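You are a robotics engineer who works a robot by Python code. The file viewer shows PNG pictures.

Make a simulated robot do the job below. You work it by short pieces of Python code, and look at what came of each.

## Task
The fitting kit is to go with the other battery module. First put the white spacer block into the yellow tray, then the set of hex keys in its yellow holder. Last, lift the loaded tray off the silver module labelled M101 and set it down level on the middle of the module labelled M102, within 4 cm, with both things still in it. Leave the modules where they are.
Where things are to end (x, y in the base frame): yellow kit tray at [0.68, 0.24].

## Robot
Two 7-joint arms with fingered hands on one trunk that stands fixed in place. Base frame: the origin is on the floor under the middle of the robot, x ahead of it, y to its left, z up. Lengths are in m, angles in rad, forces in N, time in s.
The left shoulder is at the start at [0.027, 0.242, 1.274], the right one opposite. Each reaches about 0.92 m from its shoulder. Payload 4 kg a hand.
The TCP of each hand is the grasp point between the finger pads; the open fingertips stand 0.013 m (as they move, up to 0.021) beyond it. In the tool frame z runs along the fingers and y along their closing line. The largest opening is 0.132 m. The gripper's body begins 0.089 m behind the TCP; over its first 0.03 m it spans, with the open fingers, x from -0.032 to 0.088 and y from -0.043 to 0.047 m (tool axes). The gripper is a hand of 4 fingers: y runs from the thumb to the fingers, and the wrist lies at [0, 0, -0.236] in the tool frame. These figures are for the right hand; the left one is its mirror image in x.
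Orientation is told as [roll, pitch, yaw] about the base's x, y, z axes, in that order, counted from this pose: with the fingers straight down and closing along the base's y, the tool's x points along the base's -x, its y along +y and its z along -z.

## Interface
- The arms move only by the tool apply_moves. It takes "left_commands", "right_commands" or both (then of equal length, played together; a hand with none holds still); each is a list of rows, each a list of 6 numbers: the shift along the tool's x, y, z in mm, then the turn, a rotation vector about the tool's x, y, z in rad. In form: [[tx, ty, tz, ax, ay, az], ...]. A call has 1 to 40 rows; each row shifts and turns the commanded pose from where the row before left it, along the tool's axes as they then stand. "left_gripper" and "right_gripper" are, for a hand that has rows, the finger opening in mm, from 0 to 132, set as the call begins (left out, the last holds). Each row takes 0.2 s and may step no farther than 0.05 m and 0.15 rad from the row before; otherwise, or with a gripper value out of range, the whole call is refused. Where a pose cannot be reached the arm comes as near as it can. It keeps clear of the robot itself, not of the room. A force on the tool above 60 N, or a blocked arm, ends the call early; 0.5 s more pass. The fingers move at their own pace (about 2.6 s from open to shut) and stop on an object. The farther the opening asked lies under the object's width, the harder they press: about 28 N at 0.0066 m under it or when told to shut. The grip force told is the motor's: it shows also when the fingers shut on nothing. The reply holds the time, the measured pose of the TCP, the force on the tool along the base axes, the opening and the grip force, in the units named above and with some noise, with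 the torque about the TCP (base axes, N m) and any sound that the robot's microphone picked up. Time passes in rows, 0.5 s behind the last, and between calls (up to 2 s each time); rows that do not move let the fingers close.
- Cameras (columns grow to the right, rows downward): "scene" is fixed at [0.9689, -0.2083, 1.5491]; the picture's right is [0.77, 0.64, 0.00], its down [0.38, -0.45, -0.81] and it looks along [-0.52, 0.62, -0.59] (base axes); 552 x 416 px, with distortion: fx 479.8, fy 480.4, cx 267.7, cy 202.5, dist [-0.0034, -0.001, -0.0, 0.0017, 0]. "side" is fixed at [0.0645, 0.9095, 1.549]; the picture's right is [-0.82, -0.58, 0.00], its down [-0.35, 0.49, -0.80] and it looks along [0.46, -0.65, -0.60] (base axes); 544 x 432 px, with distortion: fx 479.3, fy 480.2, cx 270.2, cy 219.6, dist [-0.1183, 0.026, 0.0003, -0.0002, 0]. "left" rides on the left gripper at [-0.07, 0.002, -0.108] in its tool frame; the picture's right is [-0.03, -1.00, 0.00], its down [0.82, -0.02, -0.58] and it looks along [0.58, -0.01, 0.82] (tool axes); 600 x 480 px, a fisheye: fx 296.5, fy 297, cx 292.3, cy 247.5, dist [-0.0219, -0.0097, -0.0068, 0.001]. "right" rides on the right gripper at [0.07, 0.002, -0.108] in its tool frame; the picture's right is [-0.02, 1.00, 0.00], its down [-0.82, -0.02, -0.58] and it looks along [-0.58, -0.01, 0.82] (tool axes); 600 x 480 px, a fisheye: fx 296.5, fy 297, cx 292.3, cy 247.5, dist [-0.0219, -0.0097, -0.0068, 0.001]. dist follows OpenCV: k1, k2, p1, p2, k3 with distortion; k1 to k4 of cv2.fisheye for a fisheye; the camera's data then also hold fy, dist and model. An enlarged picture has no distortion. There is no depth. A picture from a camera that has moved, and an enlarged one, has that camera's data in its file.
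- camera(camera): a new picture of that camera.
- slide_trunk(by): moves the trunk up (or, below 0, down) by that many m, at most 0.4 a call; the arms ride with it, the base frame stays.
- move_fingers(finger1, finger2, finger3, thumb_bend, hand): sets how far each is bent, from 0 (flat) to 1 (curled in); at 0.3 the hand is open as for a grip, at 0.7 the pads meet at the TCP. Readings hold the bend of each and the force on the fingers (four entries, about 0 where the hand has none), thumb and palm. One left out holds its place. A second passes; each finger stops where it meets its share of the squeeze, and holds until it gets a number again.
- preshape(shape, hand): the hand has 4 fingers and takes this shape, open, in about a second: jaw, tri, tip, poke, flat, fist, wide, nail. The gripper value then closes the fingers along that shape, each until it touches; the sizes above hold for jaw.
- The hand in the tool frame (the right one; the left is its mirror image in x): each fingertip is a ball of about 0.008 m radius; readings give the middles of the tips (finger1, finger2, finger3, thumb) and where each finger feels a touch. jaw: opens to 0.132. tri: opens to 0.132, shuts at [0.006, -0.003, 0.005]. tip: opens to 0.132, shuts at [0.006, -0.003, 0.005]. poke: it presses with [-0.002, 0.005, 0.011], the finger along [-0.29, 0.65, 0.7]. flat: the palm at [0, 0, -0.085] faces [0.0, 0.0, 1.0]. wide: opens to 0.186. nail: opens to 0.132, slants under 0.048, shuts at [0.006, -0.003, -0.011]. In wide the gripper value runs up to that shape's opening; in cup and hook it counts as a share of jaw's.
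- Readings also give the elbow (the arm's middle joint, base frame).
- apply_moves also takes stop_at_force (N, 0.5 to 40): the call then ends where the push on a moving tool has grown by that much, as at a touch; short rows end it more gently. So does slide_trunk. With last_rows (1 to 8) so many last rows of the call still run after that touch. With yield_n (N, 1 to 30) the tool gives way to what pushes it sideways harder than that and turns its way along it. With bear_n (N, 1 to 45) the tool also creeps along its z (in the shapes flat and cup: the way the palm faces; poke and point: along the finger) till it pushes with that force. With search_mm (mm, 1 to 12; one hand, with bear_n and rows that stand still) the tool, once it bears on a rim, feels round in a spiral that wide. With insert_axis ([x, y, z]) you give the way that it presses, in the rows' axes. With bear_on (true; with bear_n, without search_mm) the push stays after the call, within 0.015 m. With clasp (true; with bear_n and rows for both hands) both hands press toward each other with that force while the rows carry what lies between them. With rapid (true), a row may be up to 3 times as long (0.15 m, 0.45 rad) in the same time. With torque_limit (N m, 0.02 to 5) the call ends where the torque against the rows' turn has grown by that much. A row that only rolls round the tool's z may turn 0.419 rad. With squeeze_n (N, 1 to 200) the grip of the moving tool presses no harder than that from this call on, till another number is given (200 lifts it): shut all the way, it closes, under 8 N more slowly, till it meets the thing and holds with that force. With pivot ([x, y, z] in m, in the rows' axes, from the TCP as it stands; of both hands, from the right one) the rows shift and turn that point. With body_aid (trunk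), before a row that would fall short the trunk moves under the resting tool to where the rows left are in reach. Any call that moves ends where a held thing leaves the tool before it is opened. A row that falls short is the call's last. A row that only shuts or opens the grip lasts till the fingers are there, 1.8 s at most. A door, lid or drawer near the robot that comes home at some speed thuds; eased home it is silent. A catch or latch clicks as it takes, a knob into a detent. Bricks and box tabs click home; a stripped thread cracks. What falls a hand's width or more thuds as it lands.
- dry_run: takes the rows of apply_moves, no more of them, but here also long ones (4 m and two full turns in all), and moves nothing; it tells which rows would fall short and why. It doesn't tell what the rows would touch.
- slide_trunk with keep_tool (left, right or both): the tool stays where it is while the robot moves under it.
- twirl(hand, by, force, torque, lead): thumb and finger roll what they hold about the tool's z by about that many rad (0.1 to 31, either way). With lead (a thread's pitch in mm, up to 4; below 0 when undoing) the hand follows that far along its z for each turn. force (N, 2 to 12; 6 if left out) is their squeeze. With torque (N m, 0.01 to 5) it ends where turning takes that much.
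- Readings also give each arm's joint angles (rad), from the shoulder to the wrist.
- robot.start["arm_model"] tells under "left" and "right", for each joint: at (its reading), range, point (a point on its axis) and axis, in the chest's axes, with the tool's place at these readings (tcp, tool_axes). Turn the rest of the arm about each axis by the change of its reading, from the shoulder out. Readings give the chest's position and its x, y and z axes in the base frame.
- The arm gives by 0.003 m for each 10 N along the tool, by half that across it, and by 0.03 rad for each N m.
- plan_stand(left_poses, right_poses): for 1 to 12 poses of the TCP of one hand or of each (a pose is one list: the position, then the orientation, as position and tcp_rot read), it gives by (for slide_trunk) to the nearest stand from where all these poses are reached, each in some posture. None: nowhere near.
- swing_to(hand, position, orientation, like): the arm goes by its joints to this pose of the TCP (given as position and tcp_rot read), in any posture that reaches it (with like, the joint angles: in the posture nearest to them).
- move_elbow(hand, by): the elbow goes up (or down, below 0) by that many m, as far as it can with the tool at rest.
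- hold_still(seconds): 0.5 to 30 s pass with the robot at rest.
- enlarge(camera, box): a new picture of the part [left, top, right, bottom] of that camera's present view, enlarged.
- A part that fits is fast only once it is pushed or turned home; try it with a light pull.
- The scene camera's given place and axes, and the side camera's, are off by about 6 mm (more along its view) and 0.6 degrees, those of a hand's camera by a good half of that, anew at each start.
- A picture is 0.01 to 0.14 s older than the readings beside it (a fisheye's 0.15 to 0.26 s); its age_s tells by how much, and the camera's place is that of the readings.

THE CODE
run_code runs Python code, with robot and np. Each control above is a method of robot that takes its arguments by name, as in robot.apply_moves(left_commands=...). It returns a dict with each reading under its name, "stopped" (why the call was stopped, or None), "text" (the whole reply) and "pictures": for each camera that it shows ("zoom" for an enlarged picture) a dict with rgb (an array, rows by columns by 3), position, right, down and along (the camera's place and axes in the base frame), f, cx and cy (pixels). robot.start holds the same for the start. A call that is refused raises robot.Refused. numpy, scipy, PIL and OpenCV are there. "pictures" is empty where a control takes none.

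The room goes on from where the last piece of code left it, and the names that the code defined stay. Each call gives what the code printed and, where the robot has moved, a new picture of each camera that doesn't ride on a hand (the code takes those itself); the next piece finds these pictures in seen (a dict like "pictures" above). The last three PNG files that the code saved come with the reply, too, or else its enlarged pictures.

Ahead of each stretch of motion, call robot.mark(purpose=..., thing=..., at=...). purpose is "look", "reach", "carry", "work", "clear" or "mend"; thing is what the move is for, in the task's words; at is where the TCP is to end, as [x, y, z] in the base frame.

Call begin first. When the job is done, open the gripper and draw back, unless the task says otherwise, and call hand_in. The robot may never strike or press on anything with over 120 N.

Request:
begin()

```text
The code runs in /workdir/runs/start0.
t: 0.0
left_position: [0.4377, 0.4836, 1.2372]
left_tcp_rot: [0.001, 0.0, 0.003]
left_ft_force: [0.4, -1.1, -0.1]
left_torque: [0.0, 0.03, 0.0]
left_gripper_width: 0.1318
left_gripper_force: 0.1
left_shape: jaw
left_bend: [0.3, 0.3, 0.3, 0.3]
left_finger forces: [0.0, 0.0, 0.0, 0.0, 0.1, 0.1]
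left_fingertips: [[-0.0178, 0.0737, 0.0045], [0.0178, 0.0737, 0.0053], [0.0182, -0.0739, 0.0054], [-0.018, -0.0744, 0.005]]
left_joint angles: [-0.253, 2.171, 0.335, 1.607, -0.998, 1.55, -1.351]
left_elbow: [0.1138, 0.5283, 1.4657]
right_position: [0.517, 0.0219, 1.1963]
right_tcp_rot: [-0.001, 0.0, -0.001]
right_ft_force: [0.1, -0.1, 0.2]
right_torque: [-0.02, 0.0, -0.01]
right_gripper_width: 0.1319
right_gripper_force: 0.1
right_shape: jaw
right_bend: [0.3, 0.3, 0.3, 0.3]
right_finger forces: [0.0, 0.0, 0.1, 0.0, 0.1, 0.1]
right_fingertips: [[0.0183, 0.0733, 0.0056], [-0.0185, 0.0747, 0.0047], [-0.0178, -0.0737, 0.0051], [0.0182, -0.0737, 0.0049]]
right_joint angles: [1.63, 0.082, -1.126, 1.299, 1.477, -2.011, -0.368]
right_elbow: [0.3816, -0.2428, 1.2994]
trunk travel left (down, up): [-0.5, 0.255]
chest position: [0.0085, 0.0009, 1.2732]
chest axes: [[0.9996, 0.0004, -0.0285], [-0.0004, 1.0, -0.0001], [0.0285, 0.0001, 0.9996]]
at 0 s; pictures: scene, side
```

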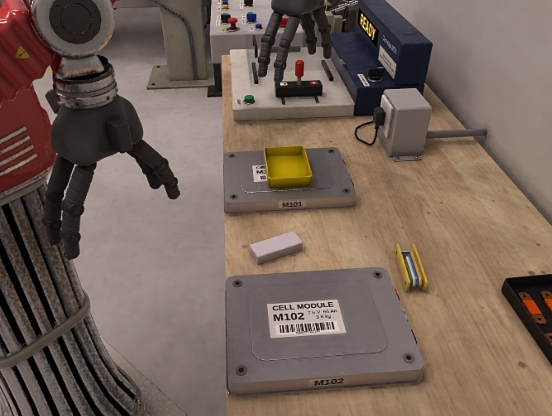

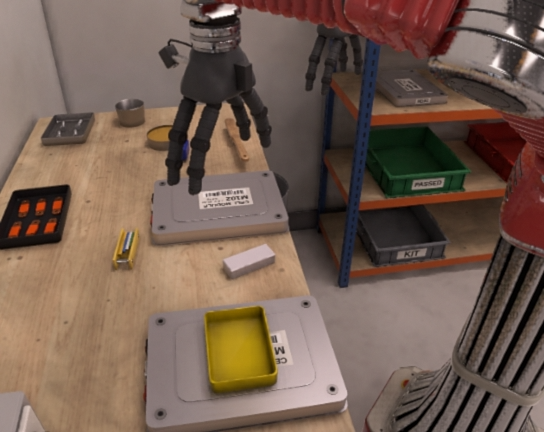

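```python
import numpy as np, cv2
from PIL import Image
print(robot.start.keys())
for k,v in robot.start['pictures'].items():
    print(k,{a:b for a,b in v.items() if a!='rgb'})
print(robot.start['arm_model'])
r=robot.enlarge(camera='scene',box=[210,130,370,250]); 
print(r['text'])
Z={}
Z['s_tray']=r['pictures']['zoom']
print({a:b for a,b in Z['s_tray'].items() if a!='rgb'},Z['s_tray']['rgb'].shape)
r=robot.enlarge(camera='side',box=[135,270,355,432]); Z['d_tray']=r['pictures']['zoom']
r=robot.enlarge(camera='scene',box=[215,215,455,405]); Z['s_102']=r['pictures']['zoom']
```

```text
dict_keys(['stopped', 'text', 't', 'left_position', 'left_tcp_rot', 'left_ft_force', 'left_torque', 'left_gripper_width', 'left_gripper_force', 'left_shape', 'left_bend', 'left_finger forces', 'left_fingertips', 'left_joint angles', 'left_elbow', 'right_position', 'right_tcp_rot', 'right_ft_force', 'right_torque', 'right_gripper_width', 'right_gripper_force', 'right_shape', 'right_bend', 'right_finger forces', 'right_fingertips', 'right_joint angles', 'right_elbow', 'trunk travel left (down, up)', 'chest position', 'chest axes', 'pictures', 'arm_model'])
scene {'position': array([ 0.9689, -0.2083,  1.5491]), 'right': array([0.7691, 0.6392, 0.    ]), 'down': array([ 0.3774, -0.4541, -0.8071]), 'along': array([-0.5159,  0.6207, -0.5904]), 'f': 479.8, 'cx': 267.7, 'cy': 202.5, 'fy': 480.4, 'dist': array([-0.0034, -0.001 , -0.    ,  0.0017,  0.    ]), 'model': 'radial', 'age_s': 0.015}
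right {'position': array([0.4473, 0.0234, 1.3053]), 'right': array([0.0247, 0.9997, 0.0014]), 'down': array([ 0.8161, -0.021 ,  0.5774]), 'along': array([ 0.5773, -0.0131, -0.8165]), 'f': 296.5, 'cx': 292.3, 'cy': 247.5, 'fy': 297.0, 'dist': array([-0.0219, -0.0097, -0.0068,  0.001 ]), 'model': 'fisheye', 'age_s': 0.216}
left {'position': array([0.5085, 0.4855, 1.3451]), 'right': array([ 0.0262, -0.9996, -0.0016]), 'down': array([-0.8159, -0.0222,  0.5777]), 'along': array([-0.5776, -0.0137, -0.8162]), 'f': 296.5, 'cx': 292.3, 'cy': 247.5, 'fy': 297.0, 'dist': array([-0.0219, -0.0097, -0.0068,  0.001 ]), 'model': 'fisheye', 'age_s': 0.22}
side {'position': array([0.0645, 0.9095, 1.549 ]), 'right': array([-0.8175, -0.576 ,  0.    ]), 'down': array([-0.3455,  0.4903, -0.8002]), 'along': array([ 0.4609, -0.6541, -0.5998]), 'f': 479.3, 'cx': 270.2, 'cy': 219.6, 'fy': 480.2, 'dist': array([-0.1183,  0.026 ,  0.0003, -0.0002,  0.    ]), 'model': 'radial', 'age_s': 0.014}
{'left': {'at': [-0.25342, 2.17049, 0.33563, 1.60815, -0.99868, 1.5495, -1.35088], 'range': [[-1.15192, 2.96706], [-0.40143, 2.56563], [-2.56563, 2.56563], [0.03491, 2.51327], [-2.86234, 2.86234], [-2.00713, 2.00713], [-3.00197, 3.00197]], 'point': [[0.0189, 0.1703, 0.0015], [0.0189, 0.2423, 0.0015], [0.0339, 0.3299, 0.0595], [0.0991, 0.5285, 0.1956], [0.2065, 0.5311, 0.2132], [0.4232, 0.483, 0.2147], [0.4248, 0.483, 0.1597]], 'axis': [[0.0, -1.0, -0.0001], [0.9682, 0.0, -0.25], [-0.1411, -0.8255, -0.5465], [0.1241, 0.5329, -0.837], [-0.9762, 0.2166, -0.0068], [0.2166, 0.9762, 0.0068], [-0.0289, -0.0006, 0.9996]], 'slides': [False, False, False, False, False, False, False], 'tcp': [0.4301, 0.4831, -0.0216], 'tool_axes': [[-0.9996, -0.0014, -0.0289], [-0.0015, 1.0, 0.0005], [0.0289, 0.0006, -0.9996]]}, 'right':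 {'at': [1.63084, 0.08203, -1.12539, 1.29922, 1.47637, -2.01062, -0.36757], 'range': [[-1.15192, 2.96706], [-0.40143, 2.56563], [-2.56563, 2.56563], [0.03491, 2.51327], [-2.86234, 2.86234], [-2.00713, 2.00713], [-3.00197, 3.00197]], 'point': [[0.0189, -0.1705, 0.0015], [0.0189, -0.2425, 0.0015], [0.1244, -0.2512, 0.0079], [0.3721, -0.2437, 0.0363], [0.4339, -0.1654, 0.08], [0.5033, 0.0221, 0.1765], [0.5049, 0.0221, 0.1215]], 'axis': [[0.0, -1.0, -0.0001], [0.0609, 0.0001, -0.9981], [0.9948, -0.0819, 0.0607], [-0.0902, -0.4295, 0.8986], [0.3126, 0.8445, 0.435], [0.9329, -0.3591, 0.0268], [0.0288, 0.0, -0.9996]], 'slides': [False, False, False, False, False, False, False], 'tcp': [0.5101, 0.0221, -0.0597], 'tool_axes': [[-0.9996, -0.0002, -0.0288], [-0.0002, 1.0, 0.0], [0.0288, 0.0, -0.9996]]}}
3.45 times; it has an f, cx and cy of its own
{'position': array([ 0.9689, -0.2083,  1.5491]), 'right': array([0.7691, 0.6392, 0.    ]), 'down': array([ 0.3774, -0.4541, -0.8071]), 'along': array([-0.5159,  0.6207, -0.5904]), 'f': 1655.7, 'cx': 199.4, 'cy': 251.7, 'age_s': 0.015} (417, 552, 3)
at 0 s; pictures: 002_zoom.png, 003_zoom.png, 004_zoom.png
```

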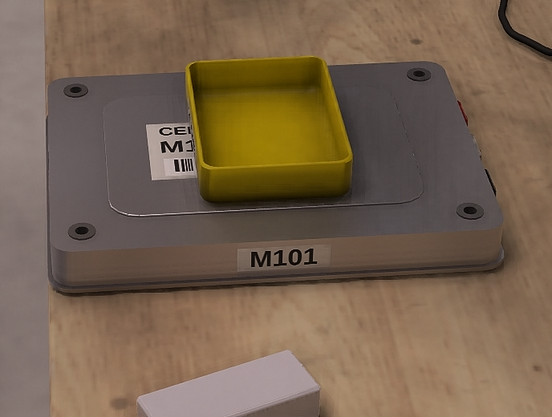

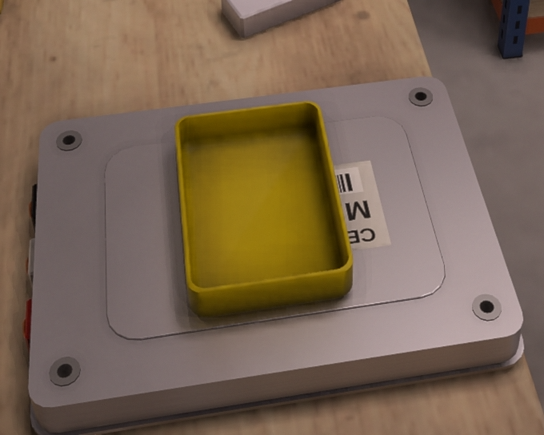

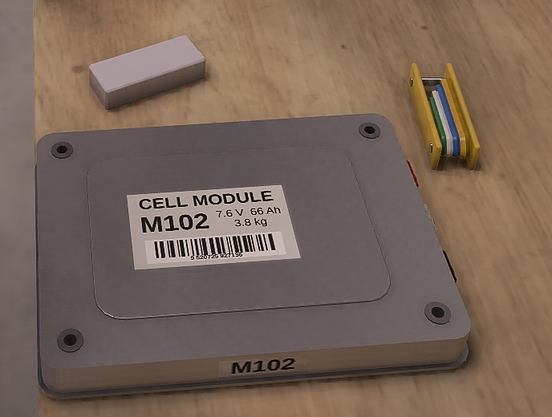

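```python
def ez(name,cam,box):
    r=robot.enlarge(camera=cam,box=box); Z[name]=r['pictures']['zoom']; return Z[name]
ez('s_sp','scene',[235,218,315,278])
ez('d_sp','side',[208,228,292,294])
ez('d_102','side',[140,150,300,260])
```

```text
at 0 s; pictures: 005_zoom.png, 006_zoom.png, 007_zoom.png
```

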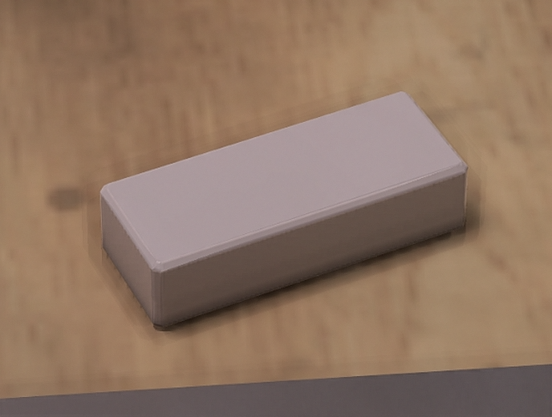

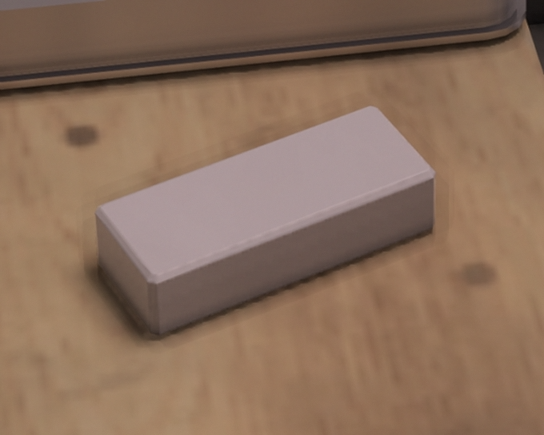

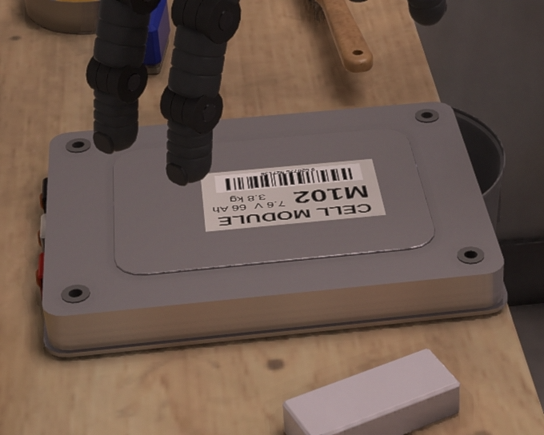

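```python
ez('s_hex','scene',[368,233,458,301])
ez('d_hex','side',[85,215,165,279])
Image.fromarray(robot.start['pictures']['left']['rgb']).save('l0.png')
Image.fromarray(Z['s_hex']['rgb']).save('a.png')
Image.fromarray(Z['d_hex']['rgb']).save('b.png')
```

```text
at 0 s; pictures: l0.png, a.png, b.png
```

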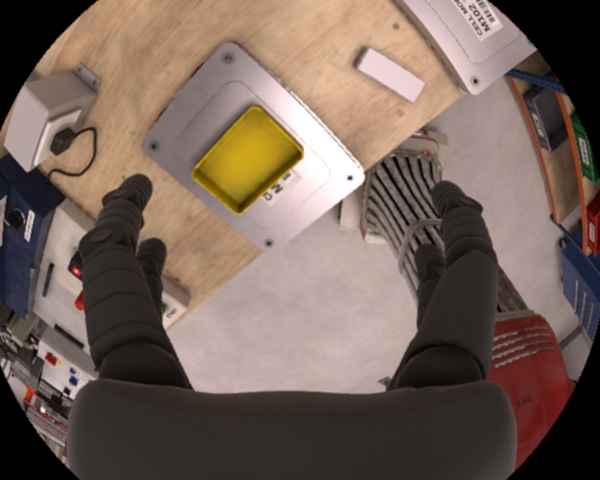

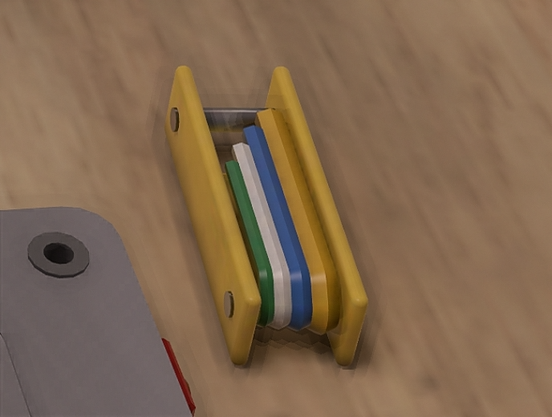

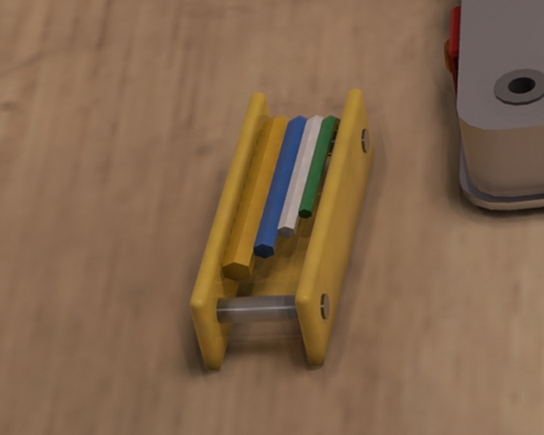

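```python
def ray(p,uv):
    u,v=uv
    f=p['f']; fy=p.get('fy',f)
    if 'dist' in p and p.get('model') in('radial','fisheye'):
        K=np.array([[f,0,p['cx']],[0,fy,p['cy']],[0,0,1.]])
        pt=np.array([[[u,v]]],float)
        if p['model']=='fisheye': n=cv2.fisheye.undistortPoints(pt,K,np.array(p['dist'],float))[0,0]
        else: n=cv2.undistortPoints(pt,K,np.array(p['dist'],float))[0,0]
    else: n=[(u-p['cx'])/f,(v-p['cy'])/fy]
    d=n[0]*np.array(p['right'])+n[1]*np.array(p['down'])+np.array(p['along'])
    return np.array(p['position'],float),d/np.linalg.norm(d)
def tri(*obs):
    A=np.zeros((3,3));b=np.zeros(3);rs=[ray(p,uv) for p,uv in obs]
    for o,d in rs:
        M=np.eye(3)-np.outer(d,d);A+=M;b+=M@o
    x=np.linalg.solve(A,b)
    return x,[round(float(np.linalg.norm(np.cross(x-o,d)))*1000,1) for o,d in rs]
def onz(p,uv,z):
    o,d=ray(p,uv); return o+d*(z-o[2])/d[2]
def proj(p,X):
    X=np.atleast_2d(X)-np.array(p['position'])
    c=np.stack([X@p['right'],X@p['down'],X@p['along']],1)
    f=p['f']; fy=p.get('fy',f)
    K=np.array([[f,0,p['cx']],[0,fy,p['cy']],[0,0,1.]])
    if p.get('model')=='fisheye':
        r=np.hypot(c[:,0],c[:,1]); th=np.arctan2(r,c[:,2]); k=p['dist']
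        td=th*(1+k[0]*th**2+k[1]*th**4+k[2]*th**6+k[3]*th**8)
        return np.stack([f*td*c[:,0]/r+p['cx'],fy*td*c[:,1]/r+p['cy']],1)
    d=np.array(p['dist'],float) if p.get('model')=='radial' else np.zeros(5)
    return cv2.projectPoints(c,np.zeros(3),np.zeros(3),K,d)[0][:,0]
np.set_printoptions(precision=4,suppress=True)
pairs={
'101a':(('s_tray',(75,90)),('d_tray',(487,307))),
'101b':(('s_tray',(419,74)),('d_tray',(64,371))),
'101c':(('s_tray',(81,231)),('d_tray',(421,96))),
'101d':(('s_tray',(470,211)),('d_tray',(68,140))),
'102a':(('s_102',(61,150)),('d_102',(470,255))),
'102b':(('s_102',(369,130)),('d_102',(75,293))),
'102c':(('s_102',(69,340)),('d_102',(427,115))),
'102d':(('s_102',(437,312)),('d_102',(78,145))),
'spa':(('s_sp',(102,189)),('d_sp',(434,173))),
'spb':(('s_sp',(403,92)),('d_sp',(154,279))),
'spc':(('s_sp',(157,269)),('d_sp',(373,107))),
'spd':(('s_sp',(467,167)),('d_sp',(98,210))),
'hxa':(('s_hex',(183,68)),('d_hex',(305,301))),
'hxb':(('s_hex',(282,69)),('d_hex',(198,303))),
'hxc':(('s_hex',(254,301)),('d_hex',(355,92))),
'hxd':(('s_hex',(362,300)),('d_hex',(259,95))),
'tra':(('s_tray',(188,63)),('d_tray',(350,267))),
'trb':(('s_tray',(322,58)),('d_tray',(190,288))),
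'trc':(('s_tray',(201,168)),('d_tray',(316,103))),
'trd':(('s_tray',(351,162)),('d_tray',(178,120))),
}
P={}
for k,v in pairs.items():
    P[k],e=tri(*[(Z[n],uv) for n,uv in v]); print(k,P[k],e)
Image.fromarray(robot.start['pictures']['right']['rgb']).save('r0.png')
```

```text
101a [0.2282 0.5305 0.9343] [7.1, 7.1]
101b [0.4089 0.7057 0.9335] [8.2, 8.2]
101c [0.3515 0.4054 0.9328] [6.6, 6.6]
101d [0.5329 0.5806 0.9326] [7.4, 7.4]
102a [0.537  0.2177 0.9302] [5.2, 5.2]
102b [0.7181 0.3928 0.9316] [6.4, 6.4]
102c [0.6608 0.0919 0.9293] [4.8, 4.8]
102d [0.8418 0.2678 0.9307] [5.9, 5.9]
spa [0.4781 0.3168 0.9202] [6.3, 6.3]
spb [0.5191 0.4044 0.9213] [6.9, 6.9]
spc [0.5123 0.3014 0.92  ] [6.3, 6.3]
spd [0.5533 0.3897 0.9205] [7.2, 7.2]
hxa [0.7042 0.4986 0.9239] [7.6, 7.6]
hxb [0.7292 0.5177 0.9244] [7.5, 7.5]
hxc [0.7689 0.4194 0.9235] [6.9, 6.9]
hxd [0.7931 0.4387 0.9242] [7.2, 7.2]
tra [0.3004 0.5719 0.964 ] [7.3, 7.3]
trb [0.3697 0.6369 0.9636] [7.9, 7.9]
trc [0.3934 0.4759 0.9623] [6.2, 6.2]
trd [0.463  0.5418 0.9617] [7.9, 7.9]
at 0 s; pictures: r0.png
```

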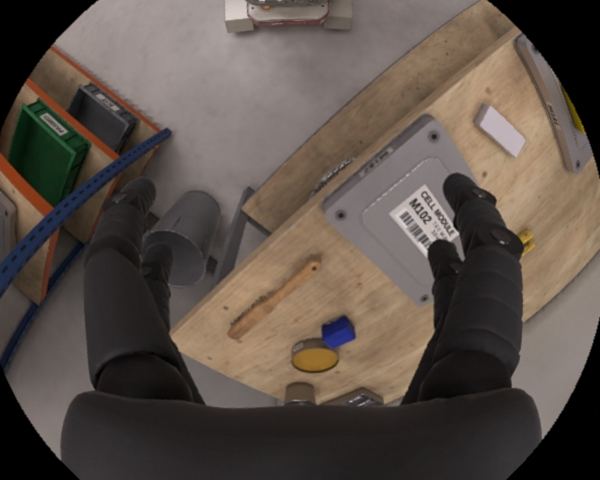

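```python
ez('l_101','left',[130,30,380,255])
ez('l_sp','left',[335,0,515,130])
ez('r_102','right',[310,90,550,320])
for k in ['l_101','l_sp','r_102']: print({a:b for a,b in Z[k].items() if a!='rgb'},Z[k]['rgb'].shape)
```

```text
{'position': array([0.5085, 0.4855, 1.3451]), 'right': array([ 0.0262, -0.9996, -0.0016]), 'down': array([-0.8159, -0.0222,  0.5777]), 'along': array([-0.5776, -0.0137, -0.8162]), 'f': 493.2, 'cx': 407.5, 'cy': 565.5, 'age_s': 0.22} (600, 600, 3)
{'position': array([0.5085, 0.4855, 1.3451]), 'right': array([ 0.0262, -0.9996, -0.0016]), 'down': array([-0.8159, -0.0222,  0.5777]), 'along': array([-0.5776, -0.0137, -0.8162]), 'f': 301.4, 'cx': -46.6, 'cy': 646.2, 'age_s': 0.22} (600, 600, 3)
{'position': array([0.4473, 0.0234, 1.3053]), 'right': array([0.0247, 0.9997, 0.0014]), 'down': array([ 0.8161, -0.021 ,  0.5774]), 'along': array([ 0.5773, -0.0131, -0.8165]), 'f': 403.0, 'cx': -24.3, 'cy': 417.1, 'age_s': 0.216} (600, 600, 3)
at 0 s; pictures: 010_zoom.png, 011_zoom.png, 012_zoom.png
```

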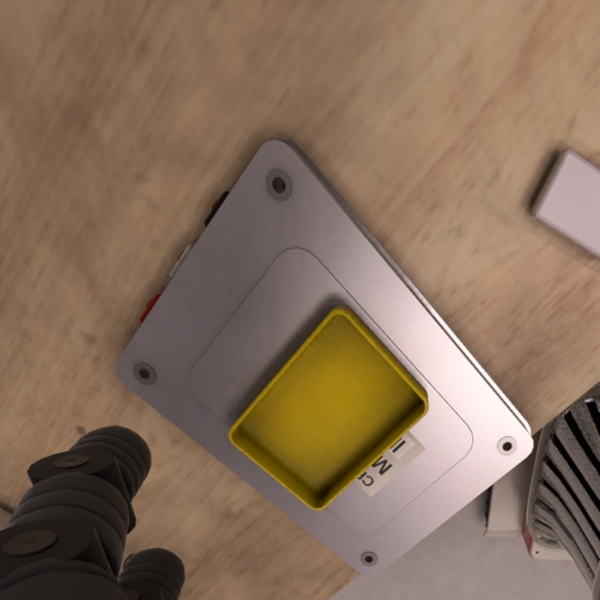

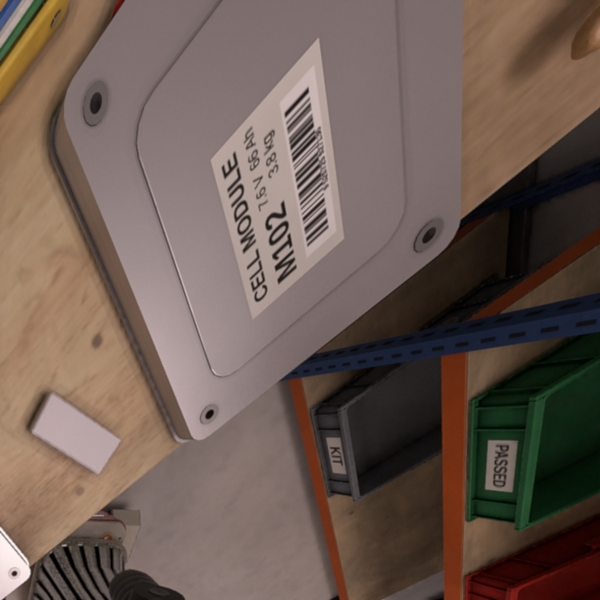

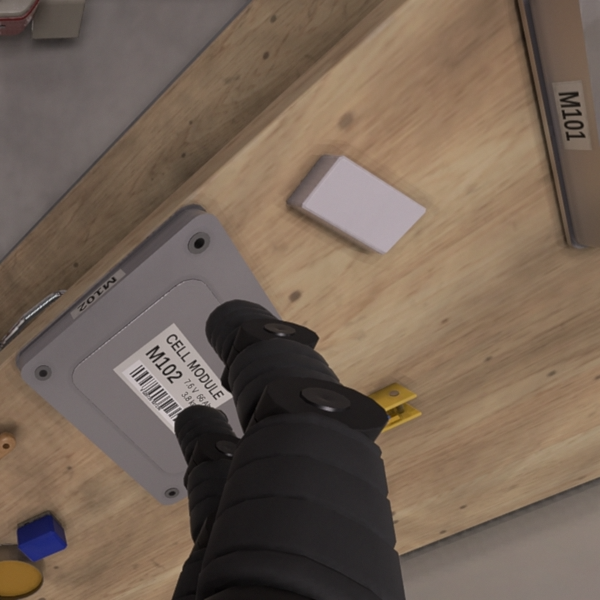

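```python
from scipy.optimize import least_squares
from scipy.spatial.transform import Rotation as Rot
obs={k:list(v) for k,v in pairs.items()}
for k,n,uv in [('101d','l_101',(279,184)),('101b','l_101',(144,373)),('101c','l_101',(507,446)),('101a','l_101',(369,558)),
 ('102b','l_sp',(96,103)),('102a','l_sp',(209,413)),('102c','l_sp',(429,235)),('101c','l_sp',(13,573)),
 ('102a','r_102',(199,243)),('102c','r_102',(43,373)),('102d','r_102',(171,493)),
 ('spa','r_102',(341,156)),('spb','r_102',(426,209)),('spd','r_102',(385,252)),('spc','r_102',(301,206)),
 ('spd','l_sp',(51,393)),('spb','l_sp',(31,429)),('spc','l_sp',(120,440)),('spa','l_sp',(98,472)),
 ('trd','l_101',(338,308)),('trc','l_101',(427,405)),('tra','l_101',(318,507)),('trb','l_101',(230,436))]:
    obs[k].append((n,uv))
cams='sdlr'
def corr(p,c):
    q=dict(p); R=Rot.from_rotvec(c[3:]).as_matrix()
    q['position']=np.array(p['position'])+c[:3]
    for a in('right','down','along'): q[a]=R@np.array(p[a])
    return q
keys=list(obs)
def res(x):
    C={c:x[6*i:6*i+6] for i,c in enumerate(cams)}
    X=x[24:].reshape(-1,3); r=[]
    for k,Xk in zip(keys,X):
        w=1. if k[0]=='1' else 0.4
        for n,uv in obs[k]:
            r+=list(w*(proj(corr(Z[n],C[n[0]]),Xk)[0]-uv)/1.0)
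    for c in cams:
        s=1 if c in'sd' else .55
        r+=list(C[c][:3]/(0.005*s))+list(C[c][3:]/(0.007*s))
    zs=[X[keys.index(k)][2] for k in keys if k[0]=='1']
    r+=list((zs-np.mean(zs))/0.0004)
    return np.array(r)
x0=np.r_[np.zeros(24),np.concatenate([P[k] for k in keys])]
s=least_squares(res,x0)
C={c:s.x[6*i:6*i+6] for i,c in enumerate(cams)}
print(C, np.sqrt(np.mean(s.fun**2)))
Q=dict(zip(keys,s.x[24:].reshape(-1,3)))
for k in keys: print(k,Q[k])
for g in['101','102','sp','hx','tr']:
    a,b,c,d=[Q[g+t] for t in 'abcd']
    u=(b-a+d-c)/2; v=(c-a+d-b)/2
    print(g,(a+b+c+d)/4,np.linalg.norm(u),np.degrees(np.arctan2(u[1],u[0])),np.linalg.norm(v),np.degrees(np.arctan2(v[1],v[0])))
```

```text
{'s': array([-0.0068,  0.0004, -0.0015, -0.0055,  0.0048,  0.009 ]), 'd': array([-0.0026,  0.0009,  0.0004, -0.0054, -0.0003,  0.0004]), 'l': array([ 0.0006,  0.0009,  0.0038,  0.0026,  0.0023, -0.0025]), 'r': array([ 0.0023, -0.0013, -0.0035, -0.0037,  0.0002, -0.0003])} 0.4195904736601674
101a [0.2216 0.5211 0.934 ]
101b [0.3998 0.6987 0.934 ]
101c [0.3454 0.3969 0.934 ]
101d [0.5239 0.5742 0.9339]
102a [0.5319 0.2104 0.9338]
102b [0.7097 0.3875 0.934 ]
102c [0.6555 0.0858 0.934 ]
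102d [0.8336 0.2633 0.9341]
spa [0.4723 0.309  0.9226]
spb [0.5121 0.3975 0.9234]
spc [0.5065 0.2938 0.9226]
spd [0.5462 0.3829 0.9228]
hxa [0.6948 0.4933 0.9258]
hxb [0.7195 0.5126 0.9263]
hxc [0.7598 0.4145 0.9259]
hxd [0.7836 0.4341 0.9265]
tra [0.294  0.563  0.9633]
trb [0.3612 0.6291 0.964 ]
trc [0.3872 0.4685 0.963 ]
trd [0.4549 0.5351 0.9628]
101 [0.3727 0.5477 0.934 ] 0.25160485748789474 44.85886132252692 0.1756169850476415 -45.086785704859764
102 [0.6827 0.2368 0.934 ] 0.25116424877173593 44.89588067115728 0.1755117722671907 -45.153641327116
sp [0.5093 0.3458 0.9228] 0.09731720083784873 65.88357389901647 0.03721884253399267 -23.627403581930043
hx [0.7394 0.4636 0.9261] 0.0310670729025992 38.7408467183831 0.10178700002506011 -50.63078867834478
tr [0.3743 0.5489 0.9633] 0.09458257264062832 44.529616965272176 0.13275513532827288 -45.2310491642719
at 0 s; pictures: none, as the robot has not moved
```

```python
def cz(n): return corr(Z[n],C[n[0]])
print('knot1',tri((cz('s_sp'),(65,199)),(cz('d_sp'),(478,273)),(cz('r_102'),(346,120))))
print('knot2',tri((cz('d_sp'),(81,135)),(cz('r_102'),(294,296)),(cz('l_sp'),(96,340))))
ez('s_tr2','scene',[250,138,326,196]); ez('d_tr2','side',[180,298,305,398]); ez('l_tr2','left',[188,100,310,218])
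def ortho(p,c,ang,z,w,h,s=4000):
    a=np.radians(ang); U=np.array([np.cos(a),np.sin(a),0]); V=np.array([-np.sin(a),np.cos(a),0])
    xs=(np.arange(int(w*s))-int(w*s)/2)/s; ys=-(np.arange(int(h*s))-int(h*s)/2)/s
    gx,gy=np.meshgrid(xs,ys)
    X=np.array([c[0],c[1],z])+gx.reshape(-1,1)*U+gy.reshape(-1,1)*V
    uv=proj(p,X).astype(np.float32).reshape(gx.shape+(2,))
    im=cv2.remap(np.ascontiguousarray(p['rgb']),uv[...,0],uv[...,1],cv2.INTER_CUBIC)
    H,W=im.shape[:2]
    for i in range(-20,21):
        x=int(round(W/2+i*0.01*s)); y=int(round(H/2+i*0.01*s))
        L=14 if i%5==0 else 7
        cv2.line(im,(x,H//2-L),(x,H//2+L),(255,0,0),1); cv2.line(im,(W//2-L,y),(W//2+L,y),(255,0,0),1)
    return im
ims=[ortho(cz(n),(0.3743,0.5489),44.7,0.9635,0.13,0.17) for n in['s_tr2','d_tr2','l_tr2']]
Image.fromarray(np.hstack(ims)).save('a.png')
ims=[ortho(cz(n),(0.5093,0.3458),-24,0.9228,0.07,0.13,5000) for n in['s_sp','d_sp','r_102']]
Image.fromarray(np.hstack(ims)).save('b.png')
ims=[ortho(cz(n),(0.7394,0.4636),39.2,0.9261,0.07,0.13,5000) for n in['s_hex','d_hex']]
Image.fromarray(np.hstack(ims)).save('c.png')
```

```text
knot1 (array([0.4491, 0.318 , 0.8998]), [0.2, 0.0, 0.2])
knot2 (array([0.592 , 0.3383, 0.8995]), [0.5, 0.2, 0.6])
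at 0 s; pictures: a.png, b.png, c.png
```

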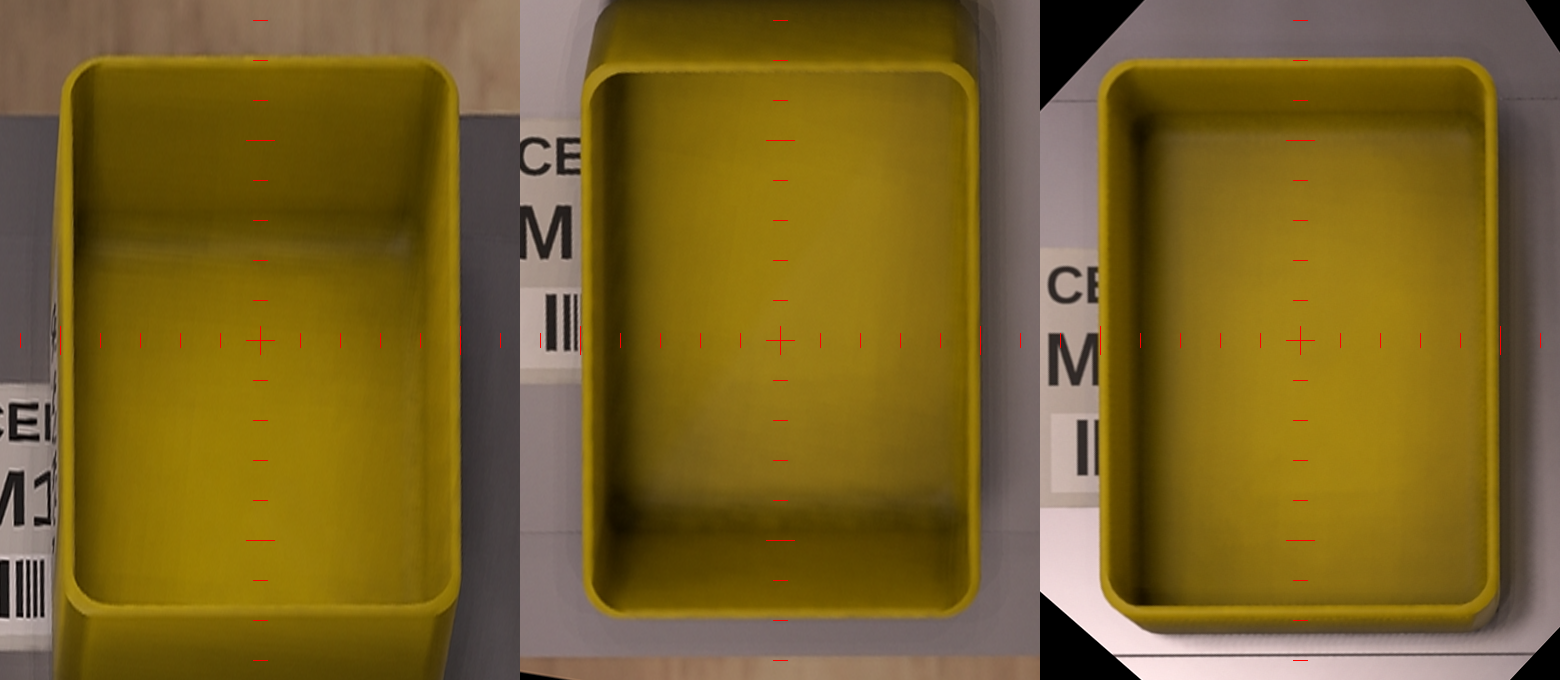

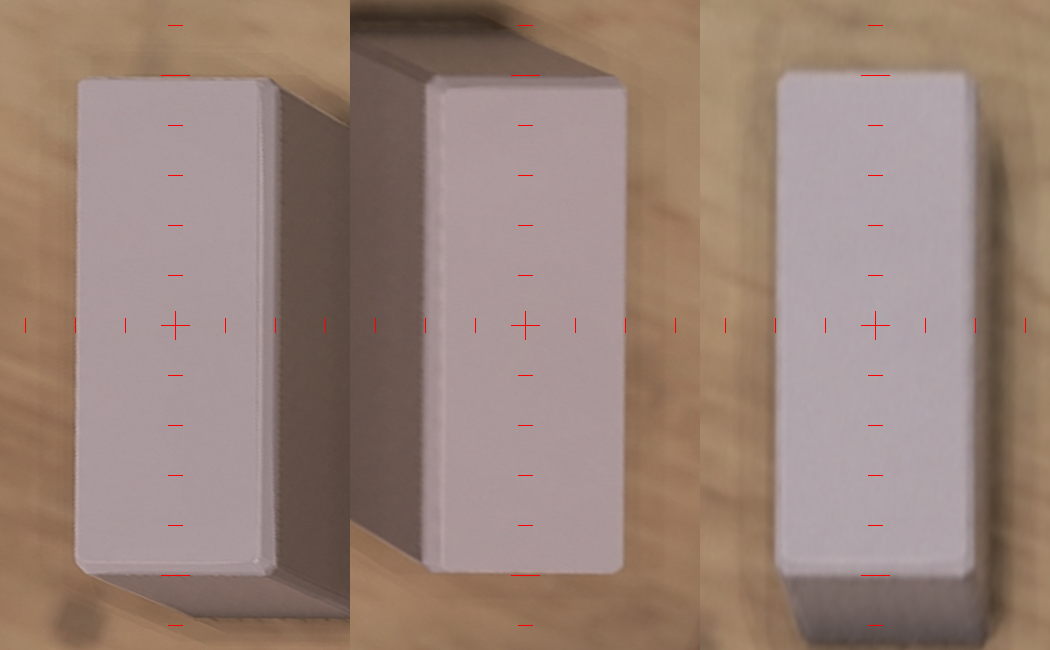

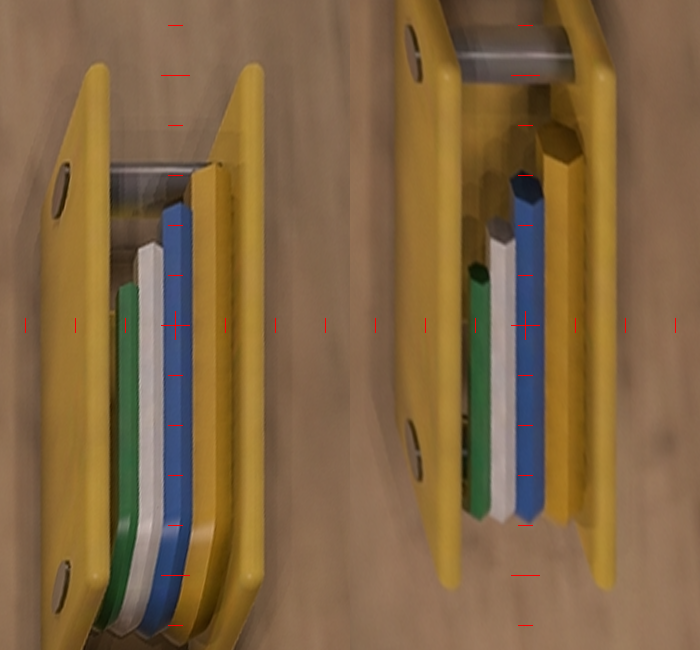

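```python
ez('s_f','scene',[30,120,200,270]); ez('d_f','side',[150,70,290,200]); ez('s_f2','scene',[245,0,365,92])
d=np.radians
poses={'sp66':[0.5093,0.3458,0.92,0,0,d(66)],'sp-114':[0.5093,0.3458,0.92,0,0,d(-114)],'sp-24':[0.5093,0.3458,0.92,0,0,d(-24)],
'tr':[0.374,0.549,0.96,0,0,d(-45.3)],'hex':[0.7394,0.4636,0.925,0,0,d(-50.8)],'hexup':[0.7394,0.4636,1.0,0,0,d(-50.8)],'end':[0.683,0.237,0.955,0,0,d(-45.3)],'endup':[0.683,0.237,1.06,0,0,d(-45.3)]}
for k,v in poses.items():
    r=robot.plan_stand(left_poses=[[float(x) for x in v]]); print(k,r['text'])
r=robot.plan_stand(left_poses=[[float(x) for x in v] for k,v in poses.items() if k not in('sp-114','sp-24')]); print(r)
```

```text
sp66 by: 0.0
sp-114 by: 0.0
sp-24 by: 0.0
tr by: 0.0
hex by: None
hexup by: None
end by: -0.2
endup by: None
{'stopped': None, 'text': 'by: None', 'by': None, 'pictures': {}}
at 0 s; pictures: scene, side, 016_zoom.png, 017_zoom.png, 018_zoom.png
```

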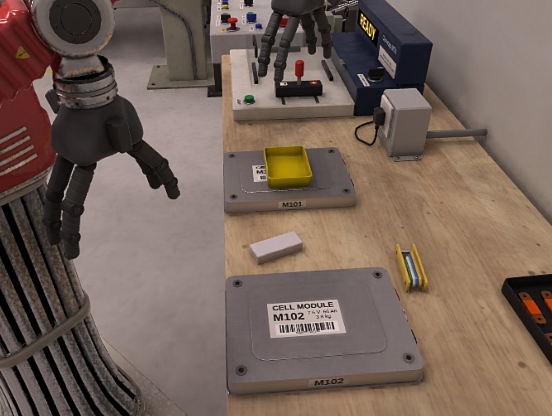

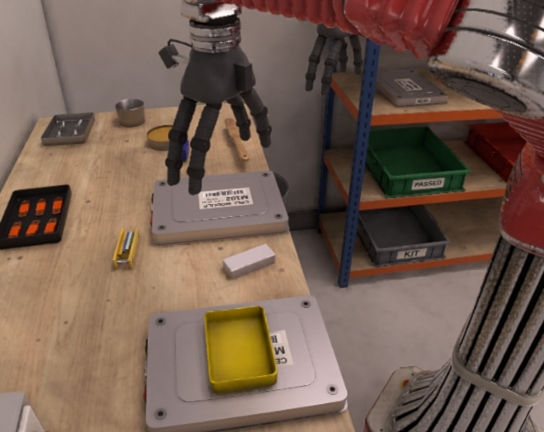

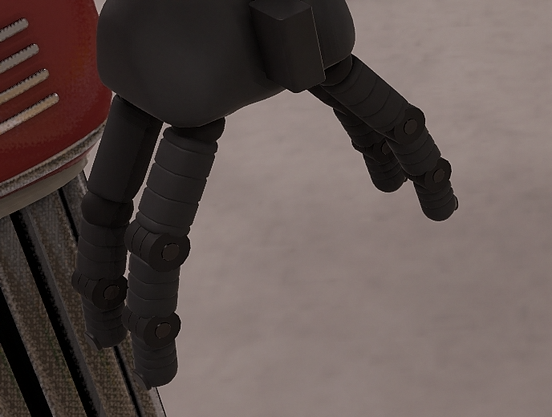

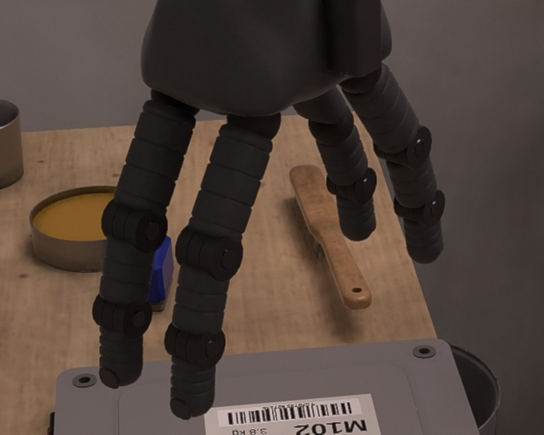

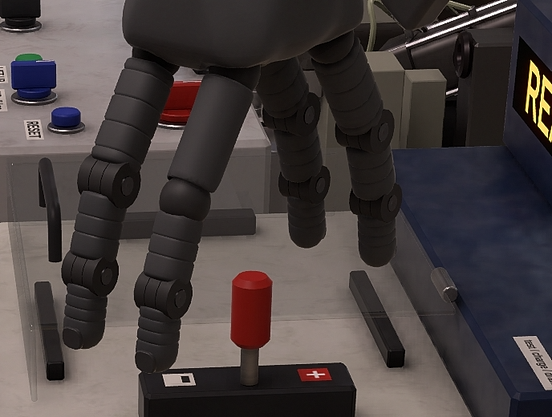

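```python
R0=np.diag([-1.,1,-1])
def Rtool(rpy): return Rot.from_euler('xyz',rpy).as_matrix()@R0
def rpy_of(R): return Rot.from_matrix(R@R0.T).as_euler('xyz')
def relrow(p0,Ra,p1,Rb): return [float(x) for x in np.r_[Ra.T@(np.array(p1)-p0)*1000,Rot.from_matrix(Ra.T@Rb).as_rotvec()]]
pL=np.array(robot.start['left_position']); RL=Rtool(robot.start['left_tcp_rot'])
for k in['sp66','sp-114','tr','hex','end','endup']:
    v=poses[k]
    r=robot.dry_run(left_commands=[relrow(pL,RL,v[:3],Rtool(v[3:]))]); print(k,r['text'],'\n')
print(r.keys())
```

```text
sp66 every row is in reach
left fingertips at the last pose, as now bent (base frame): [[0.449, 0.392, 0.917], [0.434, 0.359, 0.917], [0.569, 0.299, 0.917], [0.584, 0.331, 0.917]] 

sp-114 every row is in reach
left fingertips at the last pose, as now bent (base frame): [[0.569, 0.299, 0.917], [0.584, 0.331, 0.917], [0.449, 0.392, 0.917], [0.434, 0.359, 0.917]] 

tr every row is in reach
left fingertips at the last pose, as now bent (base frame): [[0.439, 0.588, 0.956], [0.414, 0.613, 0.956], [0.309, 0.509, 0.956], [0.334, 0.484, 0.956]] 

hex left hand would fall short: row 1 (row 1: joint 1, 2 at its end (1 is at the shoulder); short by 0.153 m and 0.314 rad; no clear posture reaches the last pose from here; with body_aid the robot looks for a place from which the rows are in reach)
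left fingertips at the last pose, as now bent (base frame): [[0.808, 0.495, 0.922], [0.785, 0.523, 0.922], [0.671, 0.43, 0.922], [0.693, 0.402, 0.922]] 

end left hand would fall short: row 1 (row 1: joint 1, 2 at its end (1 is at the shoulder); short by 0.125 m and 0.227 rad; another posture of the arm reaches the last pose; with body_aid the robot looks for a place from which the rows are in reach)
left fingertips at the last pose, as now bent (base frame): [[0.748, 0.275, 0.952], [0.723, 0.301, 0.952], [0.617, 0.197, 0.952], [0.643, 0.171, 0.952]] 

endup left hand would fall short: row 1 (row 1: joint 1, 2 at its end (1 is at the shoulder); short by 0.091 m and 0.192 rad; another posture of the arm reaches the last pose; with body_aid the robot looks for a place from which the rows are in reach)
left fingertips at the last pose, as now bent (base frame): [[0.748, 0.275, 1.057], [0.723, 0.301, 1.057], [0.617, 0.197, 1.057], [0.643, 0.171, 1.057]] 

dict_keys(['stopped', 'text', 'left hand would fall short', 'left fingertips at the last pose, as now bent (base frame)', 'pictures'])
at 0 s; pictures: scene, side
```

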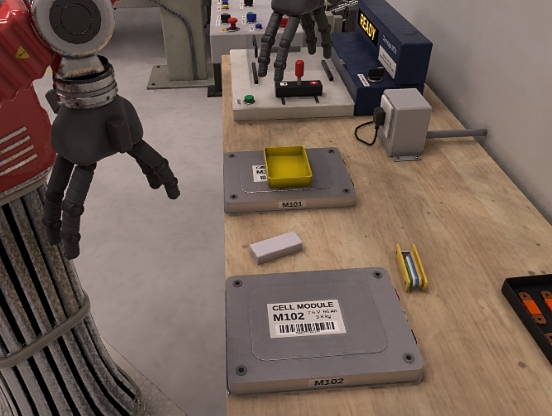

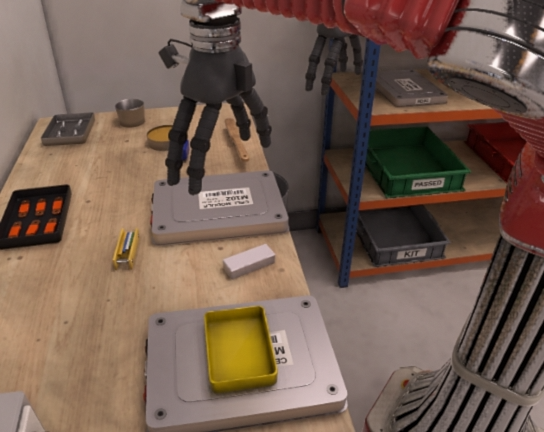

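```python
AM=robot.start['arm_model']
def fk(q,hand='left',chest=None,full=False):
    m=AM[hand]; R=np.eye(3); t=np.zeros(3); pts=[]
    for i in range(7):
        a=np.array(m['axis'][i]);a=a/np.linalg.norm(a); p=np.array(m['point'][i])
        pts.append(R@p+t)
        Ri=Rot.from_rotvec(a*(q[i]-m['at'][i])).as_matrix()
        t=t+R@(p-Ri@p); R=R@Ri
    tcp=R@np.array(m['tcp'])+t; T=R@np.array(m['tool_axes']).T
    cp,cA=chest if chest is not None else CH
    out=(cp+cA@tcp,cA@T)
    return out+(np.array([cp+cA@x for x in pts]),) if full else out
CH=(np.array(robot.start['chest position']),np.array(robot.start['chest axes']).T)
print(fk(robot.start['left_joint angles'],full=True))
rng=np.array(AM['left']['range'])
def ik(p,R,q0,hand='left',chest=None,w=0.002):
    def f(q):
        a,b=fk(q,hand,chest); return np.r_[a-p,0.3*Rot.from_matrix(b@R.T).as_rotvec(),w*(q-q0)]
    s=least_squares(f,np.clip(q0,rng[:,0]+.03,rng[:,1]-.03),bounds=(rng[:,0]+.02,rng[:,1]-.02))
    return s.x,np.linalg.norm(s.fun[:6])
# reach probing
for z in (0.925,1.0):
  for r_ in (0.66,0.68,0.70,0.72,0.74,0.76):
    a=np.radians(17.3); v=[0.027+r_*np.cos(a),0.242+r_*np.sin(a),z,0,0,float(d(-50.8))]
    print(z,r_,robot.plan_stand(left_poses=[[float(x) for x in v]])['by'])
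```

```text
(array([0.4376, 0.4844, 1.2396]), array([[-1.    , -0.0029,  0.0003],
       [-0.0029,  1.    ,  0.0004],
       [-0.0003,  0.0004, -1.    ]]), array([[0.0274, 0.1712, 1.2741],
       [0.0273, 0.2432, 1.2741],
       [0.0439, 0.3308, 1.3317],
       [0.1129, 0.5294, 1.466 ],
       [0.2207, 0.5321, 1.4806],
       [0.4375, 0.4844, 1.476 ],
       [0.4375, 0.4844, 1.421 ]]))
0.925 0.66 -0.2
0.925 0.68 None
0.925 0.7 None
0.925 0.72 None
0.925 0.74 None
0.925 0.76 None
1.0 0.66 None
1.0 0.68 None
1.0 0.7 None
1.0 0.72 None
1.0 0.74 None
1.0 0.76 None
at 0 s; pictures: scene, side
```

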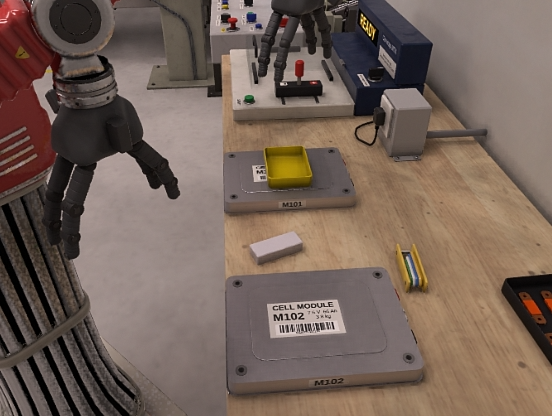

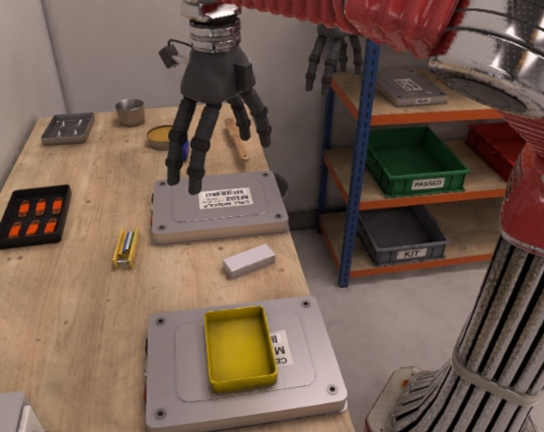

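```python
def ps(z,r_,yaw=-50.8):
    a=np.radians(17.3); v=[0.027+r_*np.cos(a),0.242+r_*np.sin(a),z,0,0,float(d(yaw))]
    return robot.plan_stand(left_poses=[[float(x) for x in v]])['by']
import time
t0=time.time()
for z in (0.6,0.75,0.85,0.925,1.04,1.2):
    lo,hi=0.58,0.80; b=None; log=[]
    for i in range(6):
        m=(lo+hi)/2; x=ps(z,m); log.append((round(m,3),x))
        if x is None: hi=m
        else: lo=m;b=x
    print(z,round(lo,3),b,log,round(time.time()-t0))
```

```text
0.6 0.769 -0.5 [(0.69, -0.5), (0.745, -0.5), (0.772, None), (0.759, -0.5), (0.766, -0.5), (0.769, -0.5)] 0
0.75 0.735 -0.5 [(0.69, -0.4), (0.745, None), (0.718, -0.5), (0.731, -0.5), (0.738, None), (0.735, -0.5)] 1
0.85 0.7 -0.4 [(0.69, -0.3), (0.745, None), (0.718, None), (0.704, None), (0.697, -0.4), (0.7, -0.4)] 1
0.925 0.676 -0.3 [(0.69, None), (0.635, -0.2), (0.662, -0.2), (0.676, -0.3), (0.683, None), (0.68, None)] 1
1.04 0.652 -0.1 [(0.69, None), (0.635, 0.0), (0.662, None), (0.649, 0.0), (0.656, None), (0.652, -0.1)] 2
1.2 0.638 0.1 [(0.69, None), (0.635, 0.1), (0.662, None), (0.649, None), (0.642, None), (0.638, 0.1)] 2
at 0 s; pictures: scene, side
```

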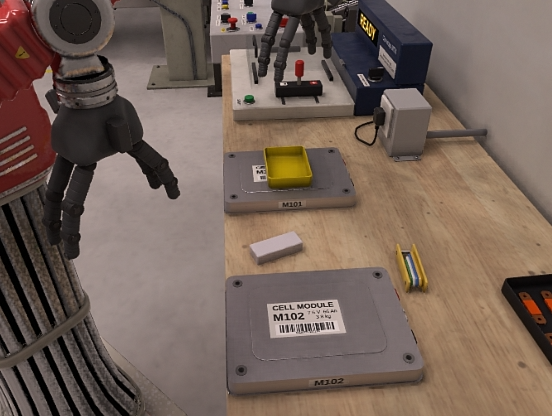

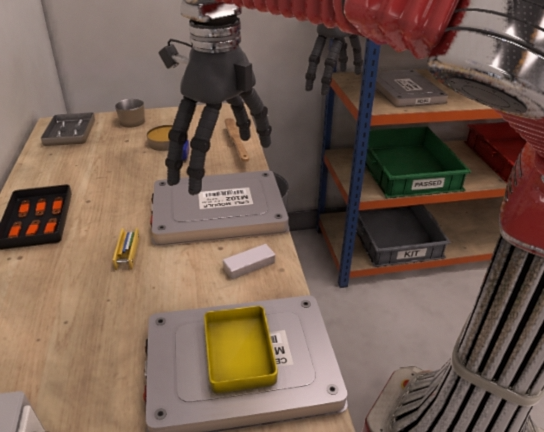

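```python
sh=fk(robot.start['left_joint angles'],full=True)[2][1]
for e in (0.035,0.2,0.3,0.4,0.5,0.6,0.7):
    q=np.array(robot.start['left_joint angles']); q[3]=e; pts=fk(q,full=True)[2]; print(e,np.linalg.norm(pts[5]-pts[1]))
def dr(p,R):
    return robot.dry_run(left_commands=[relrow(pL,RL,p,R)])['text'].split('\n')[0]
a=np.radians(17.3)
for r_ in (0.66,0.67,0.68,0.69,0.70,0.71,0.72):
    print(r_,dr([0.027+r_*np.cos(a),0.242+r_*np.sin(a),0.925],Rtool([0,0,d(-50.8)]))[60:])
for ro in (8,12,16,20,24):
    print(ro,dr([0.7394,0.4636,0.925],Rtool([d(ro),0,d(-50.8)]))[60:])
print(Rtool([d(12),0,d(-50.8)]))
```

```text
0.035 0.6810028371772799
0.2 0.6827925363100388
0.3 0.6816198081632999
0.4 0.6787461194373416
0.5 0.6741786837052403
0.6 0.6679289693605353
0.7 0.6600126726575417
0.66 end (1 is at the shoulder); short by 0.073 m and 0.157 rad; another posture of the arm reaches the last pose; with body_aid the robot looks for a place from which the rows are in reach)
0.67 end (1 is at the shoulder); short by 0.082 m and 0.175 rad; another posture of the arm reaches the last pose; with body_aid the robot looks for a place from which the rows are in reach)
0.68 end (1 is at the shoulder); short by 0.091 m and 0.192 rad; the last pose is in reach with the trunk moved by -0.05 m; with body_aid the robot looks for a place from which the rows are in reach)
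0.69 end (1 is at the shoulder); short by 0.101 m and 0.209 rad; the last pose is in reach with the trunk moved by -0.1 m; with body_aid the robot looks for a place from which the rows are in reach)
0.7 end (1 is at the shoulder); short by 0.11 m and 0.227 rad; the last pose is in reach with the trunk moved by -0.15 m; with body_aid the robot looks for a place from which the rows are in reach)
0.71 end (1 is at the shoulder); short by 0.12 m and 0.244 rad; the last pose is in reach with the trunk moved by -0.2 m; with body_aid the robot looks for a place from which the rows are in reach)
0.72 end (1 is at the shoulder); short by 0.129 m and 0.262 rad; no clear posture reaches the last pose from here; it does with the tool turned by [0.332, -0.401, 0.0] rad about the base axes; with body_aid the robot looks for a place from which the rows are in reach)
8 end (1 is at the shoulder); short by 0.134 m and 0.262 rad; the last pose is in reach with the trunk moved by -0.3 m; with body_aid the robot looks for a place from which the rows are in reach)
12 end (1 is at the shoulder); short by 0.125 m and 0.262 rad; the last pose is in reach with the trunk moved by -0.15 m; with body_aid the robot looks for a place from which the rows are in reach)
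16 end (1 is at the shoulder); short by 0.116 m and 0.244 rad; the last pose is in reach with the trunk moved by -0.05 m; with body_aid the robot looks for a place from which the rows are in reach)
20 end (1 is at the shoulder); short by 0.108 m and 0.227 rad; another posture of the arm reaches the last pose; with body_aid the robot looks for a place from which the rows are in reach)
24 end (1 is at the shoulder); short by 0.1 m and 0.209 rad; another posture of the arm reaches the last pose; with body_aid the robot looks for a place from which the rows are in reach)
[[-0.632   0.758   0.1611]
 [ 0.7749  0.6182  0.1314]
 [ 0.      0.2079 -0.9781]]
at 0 s; pictures: scene, side
```

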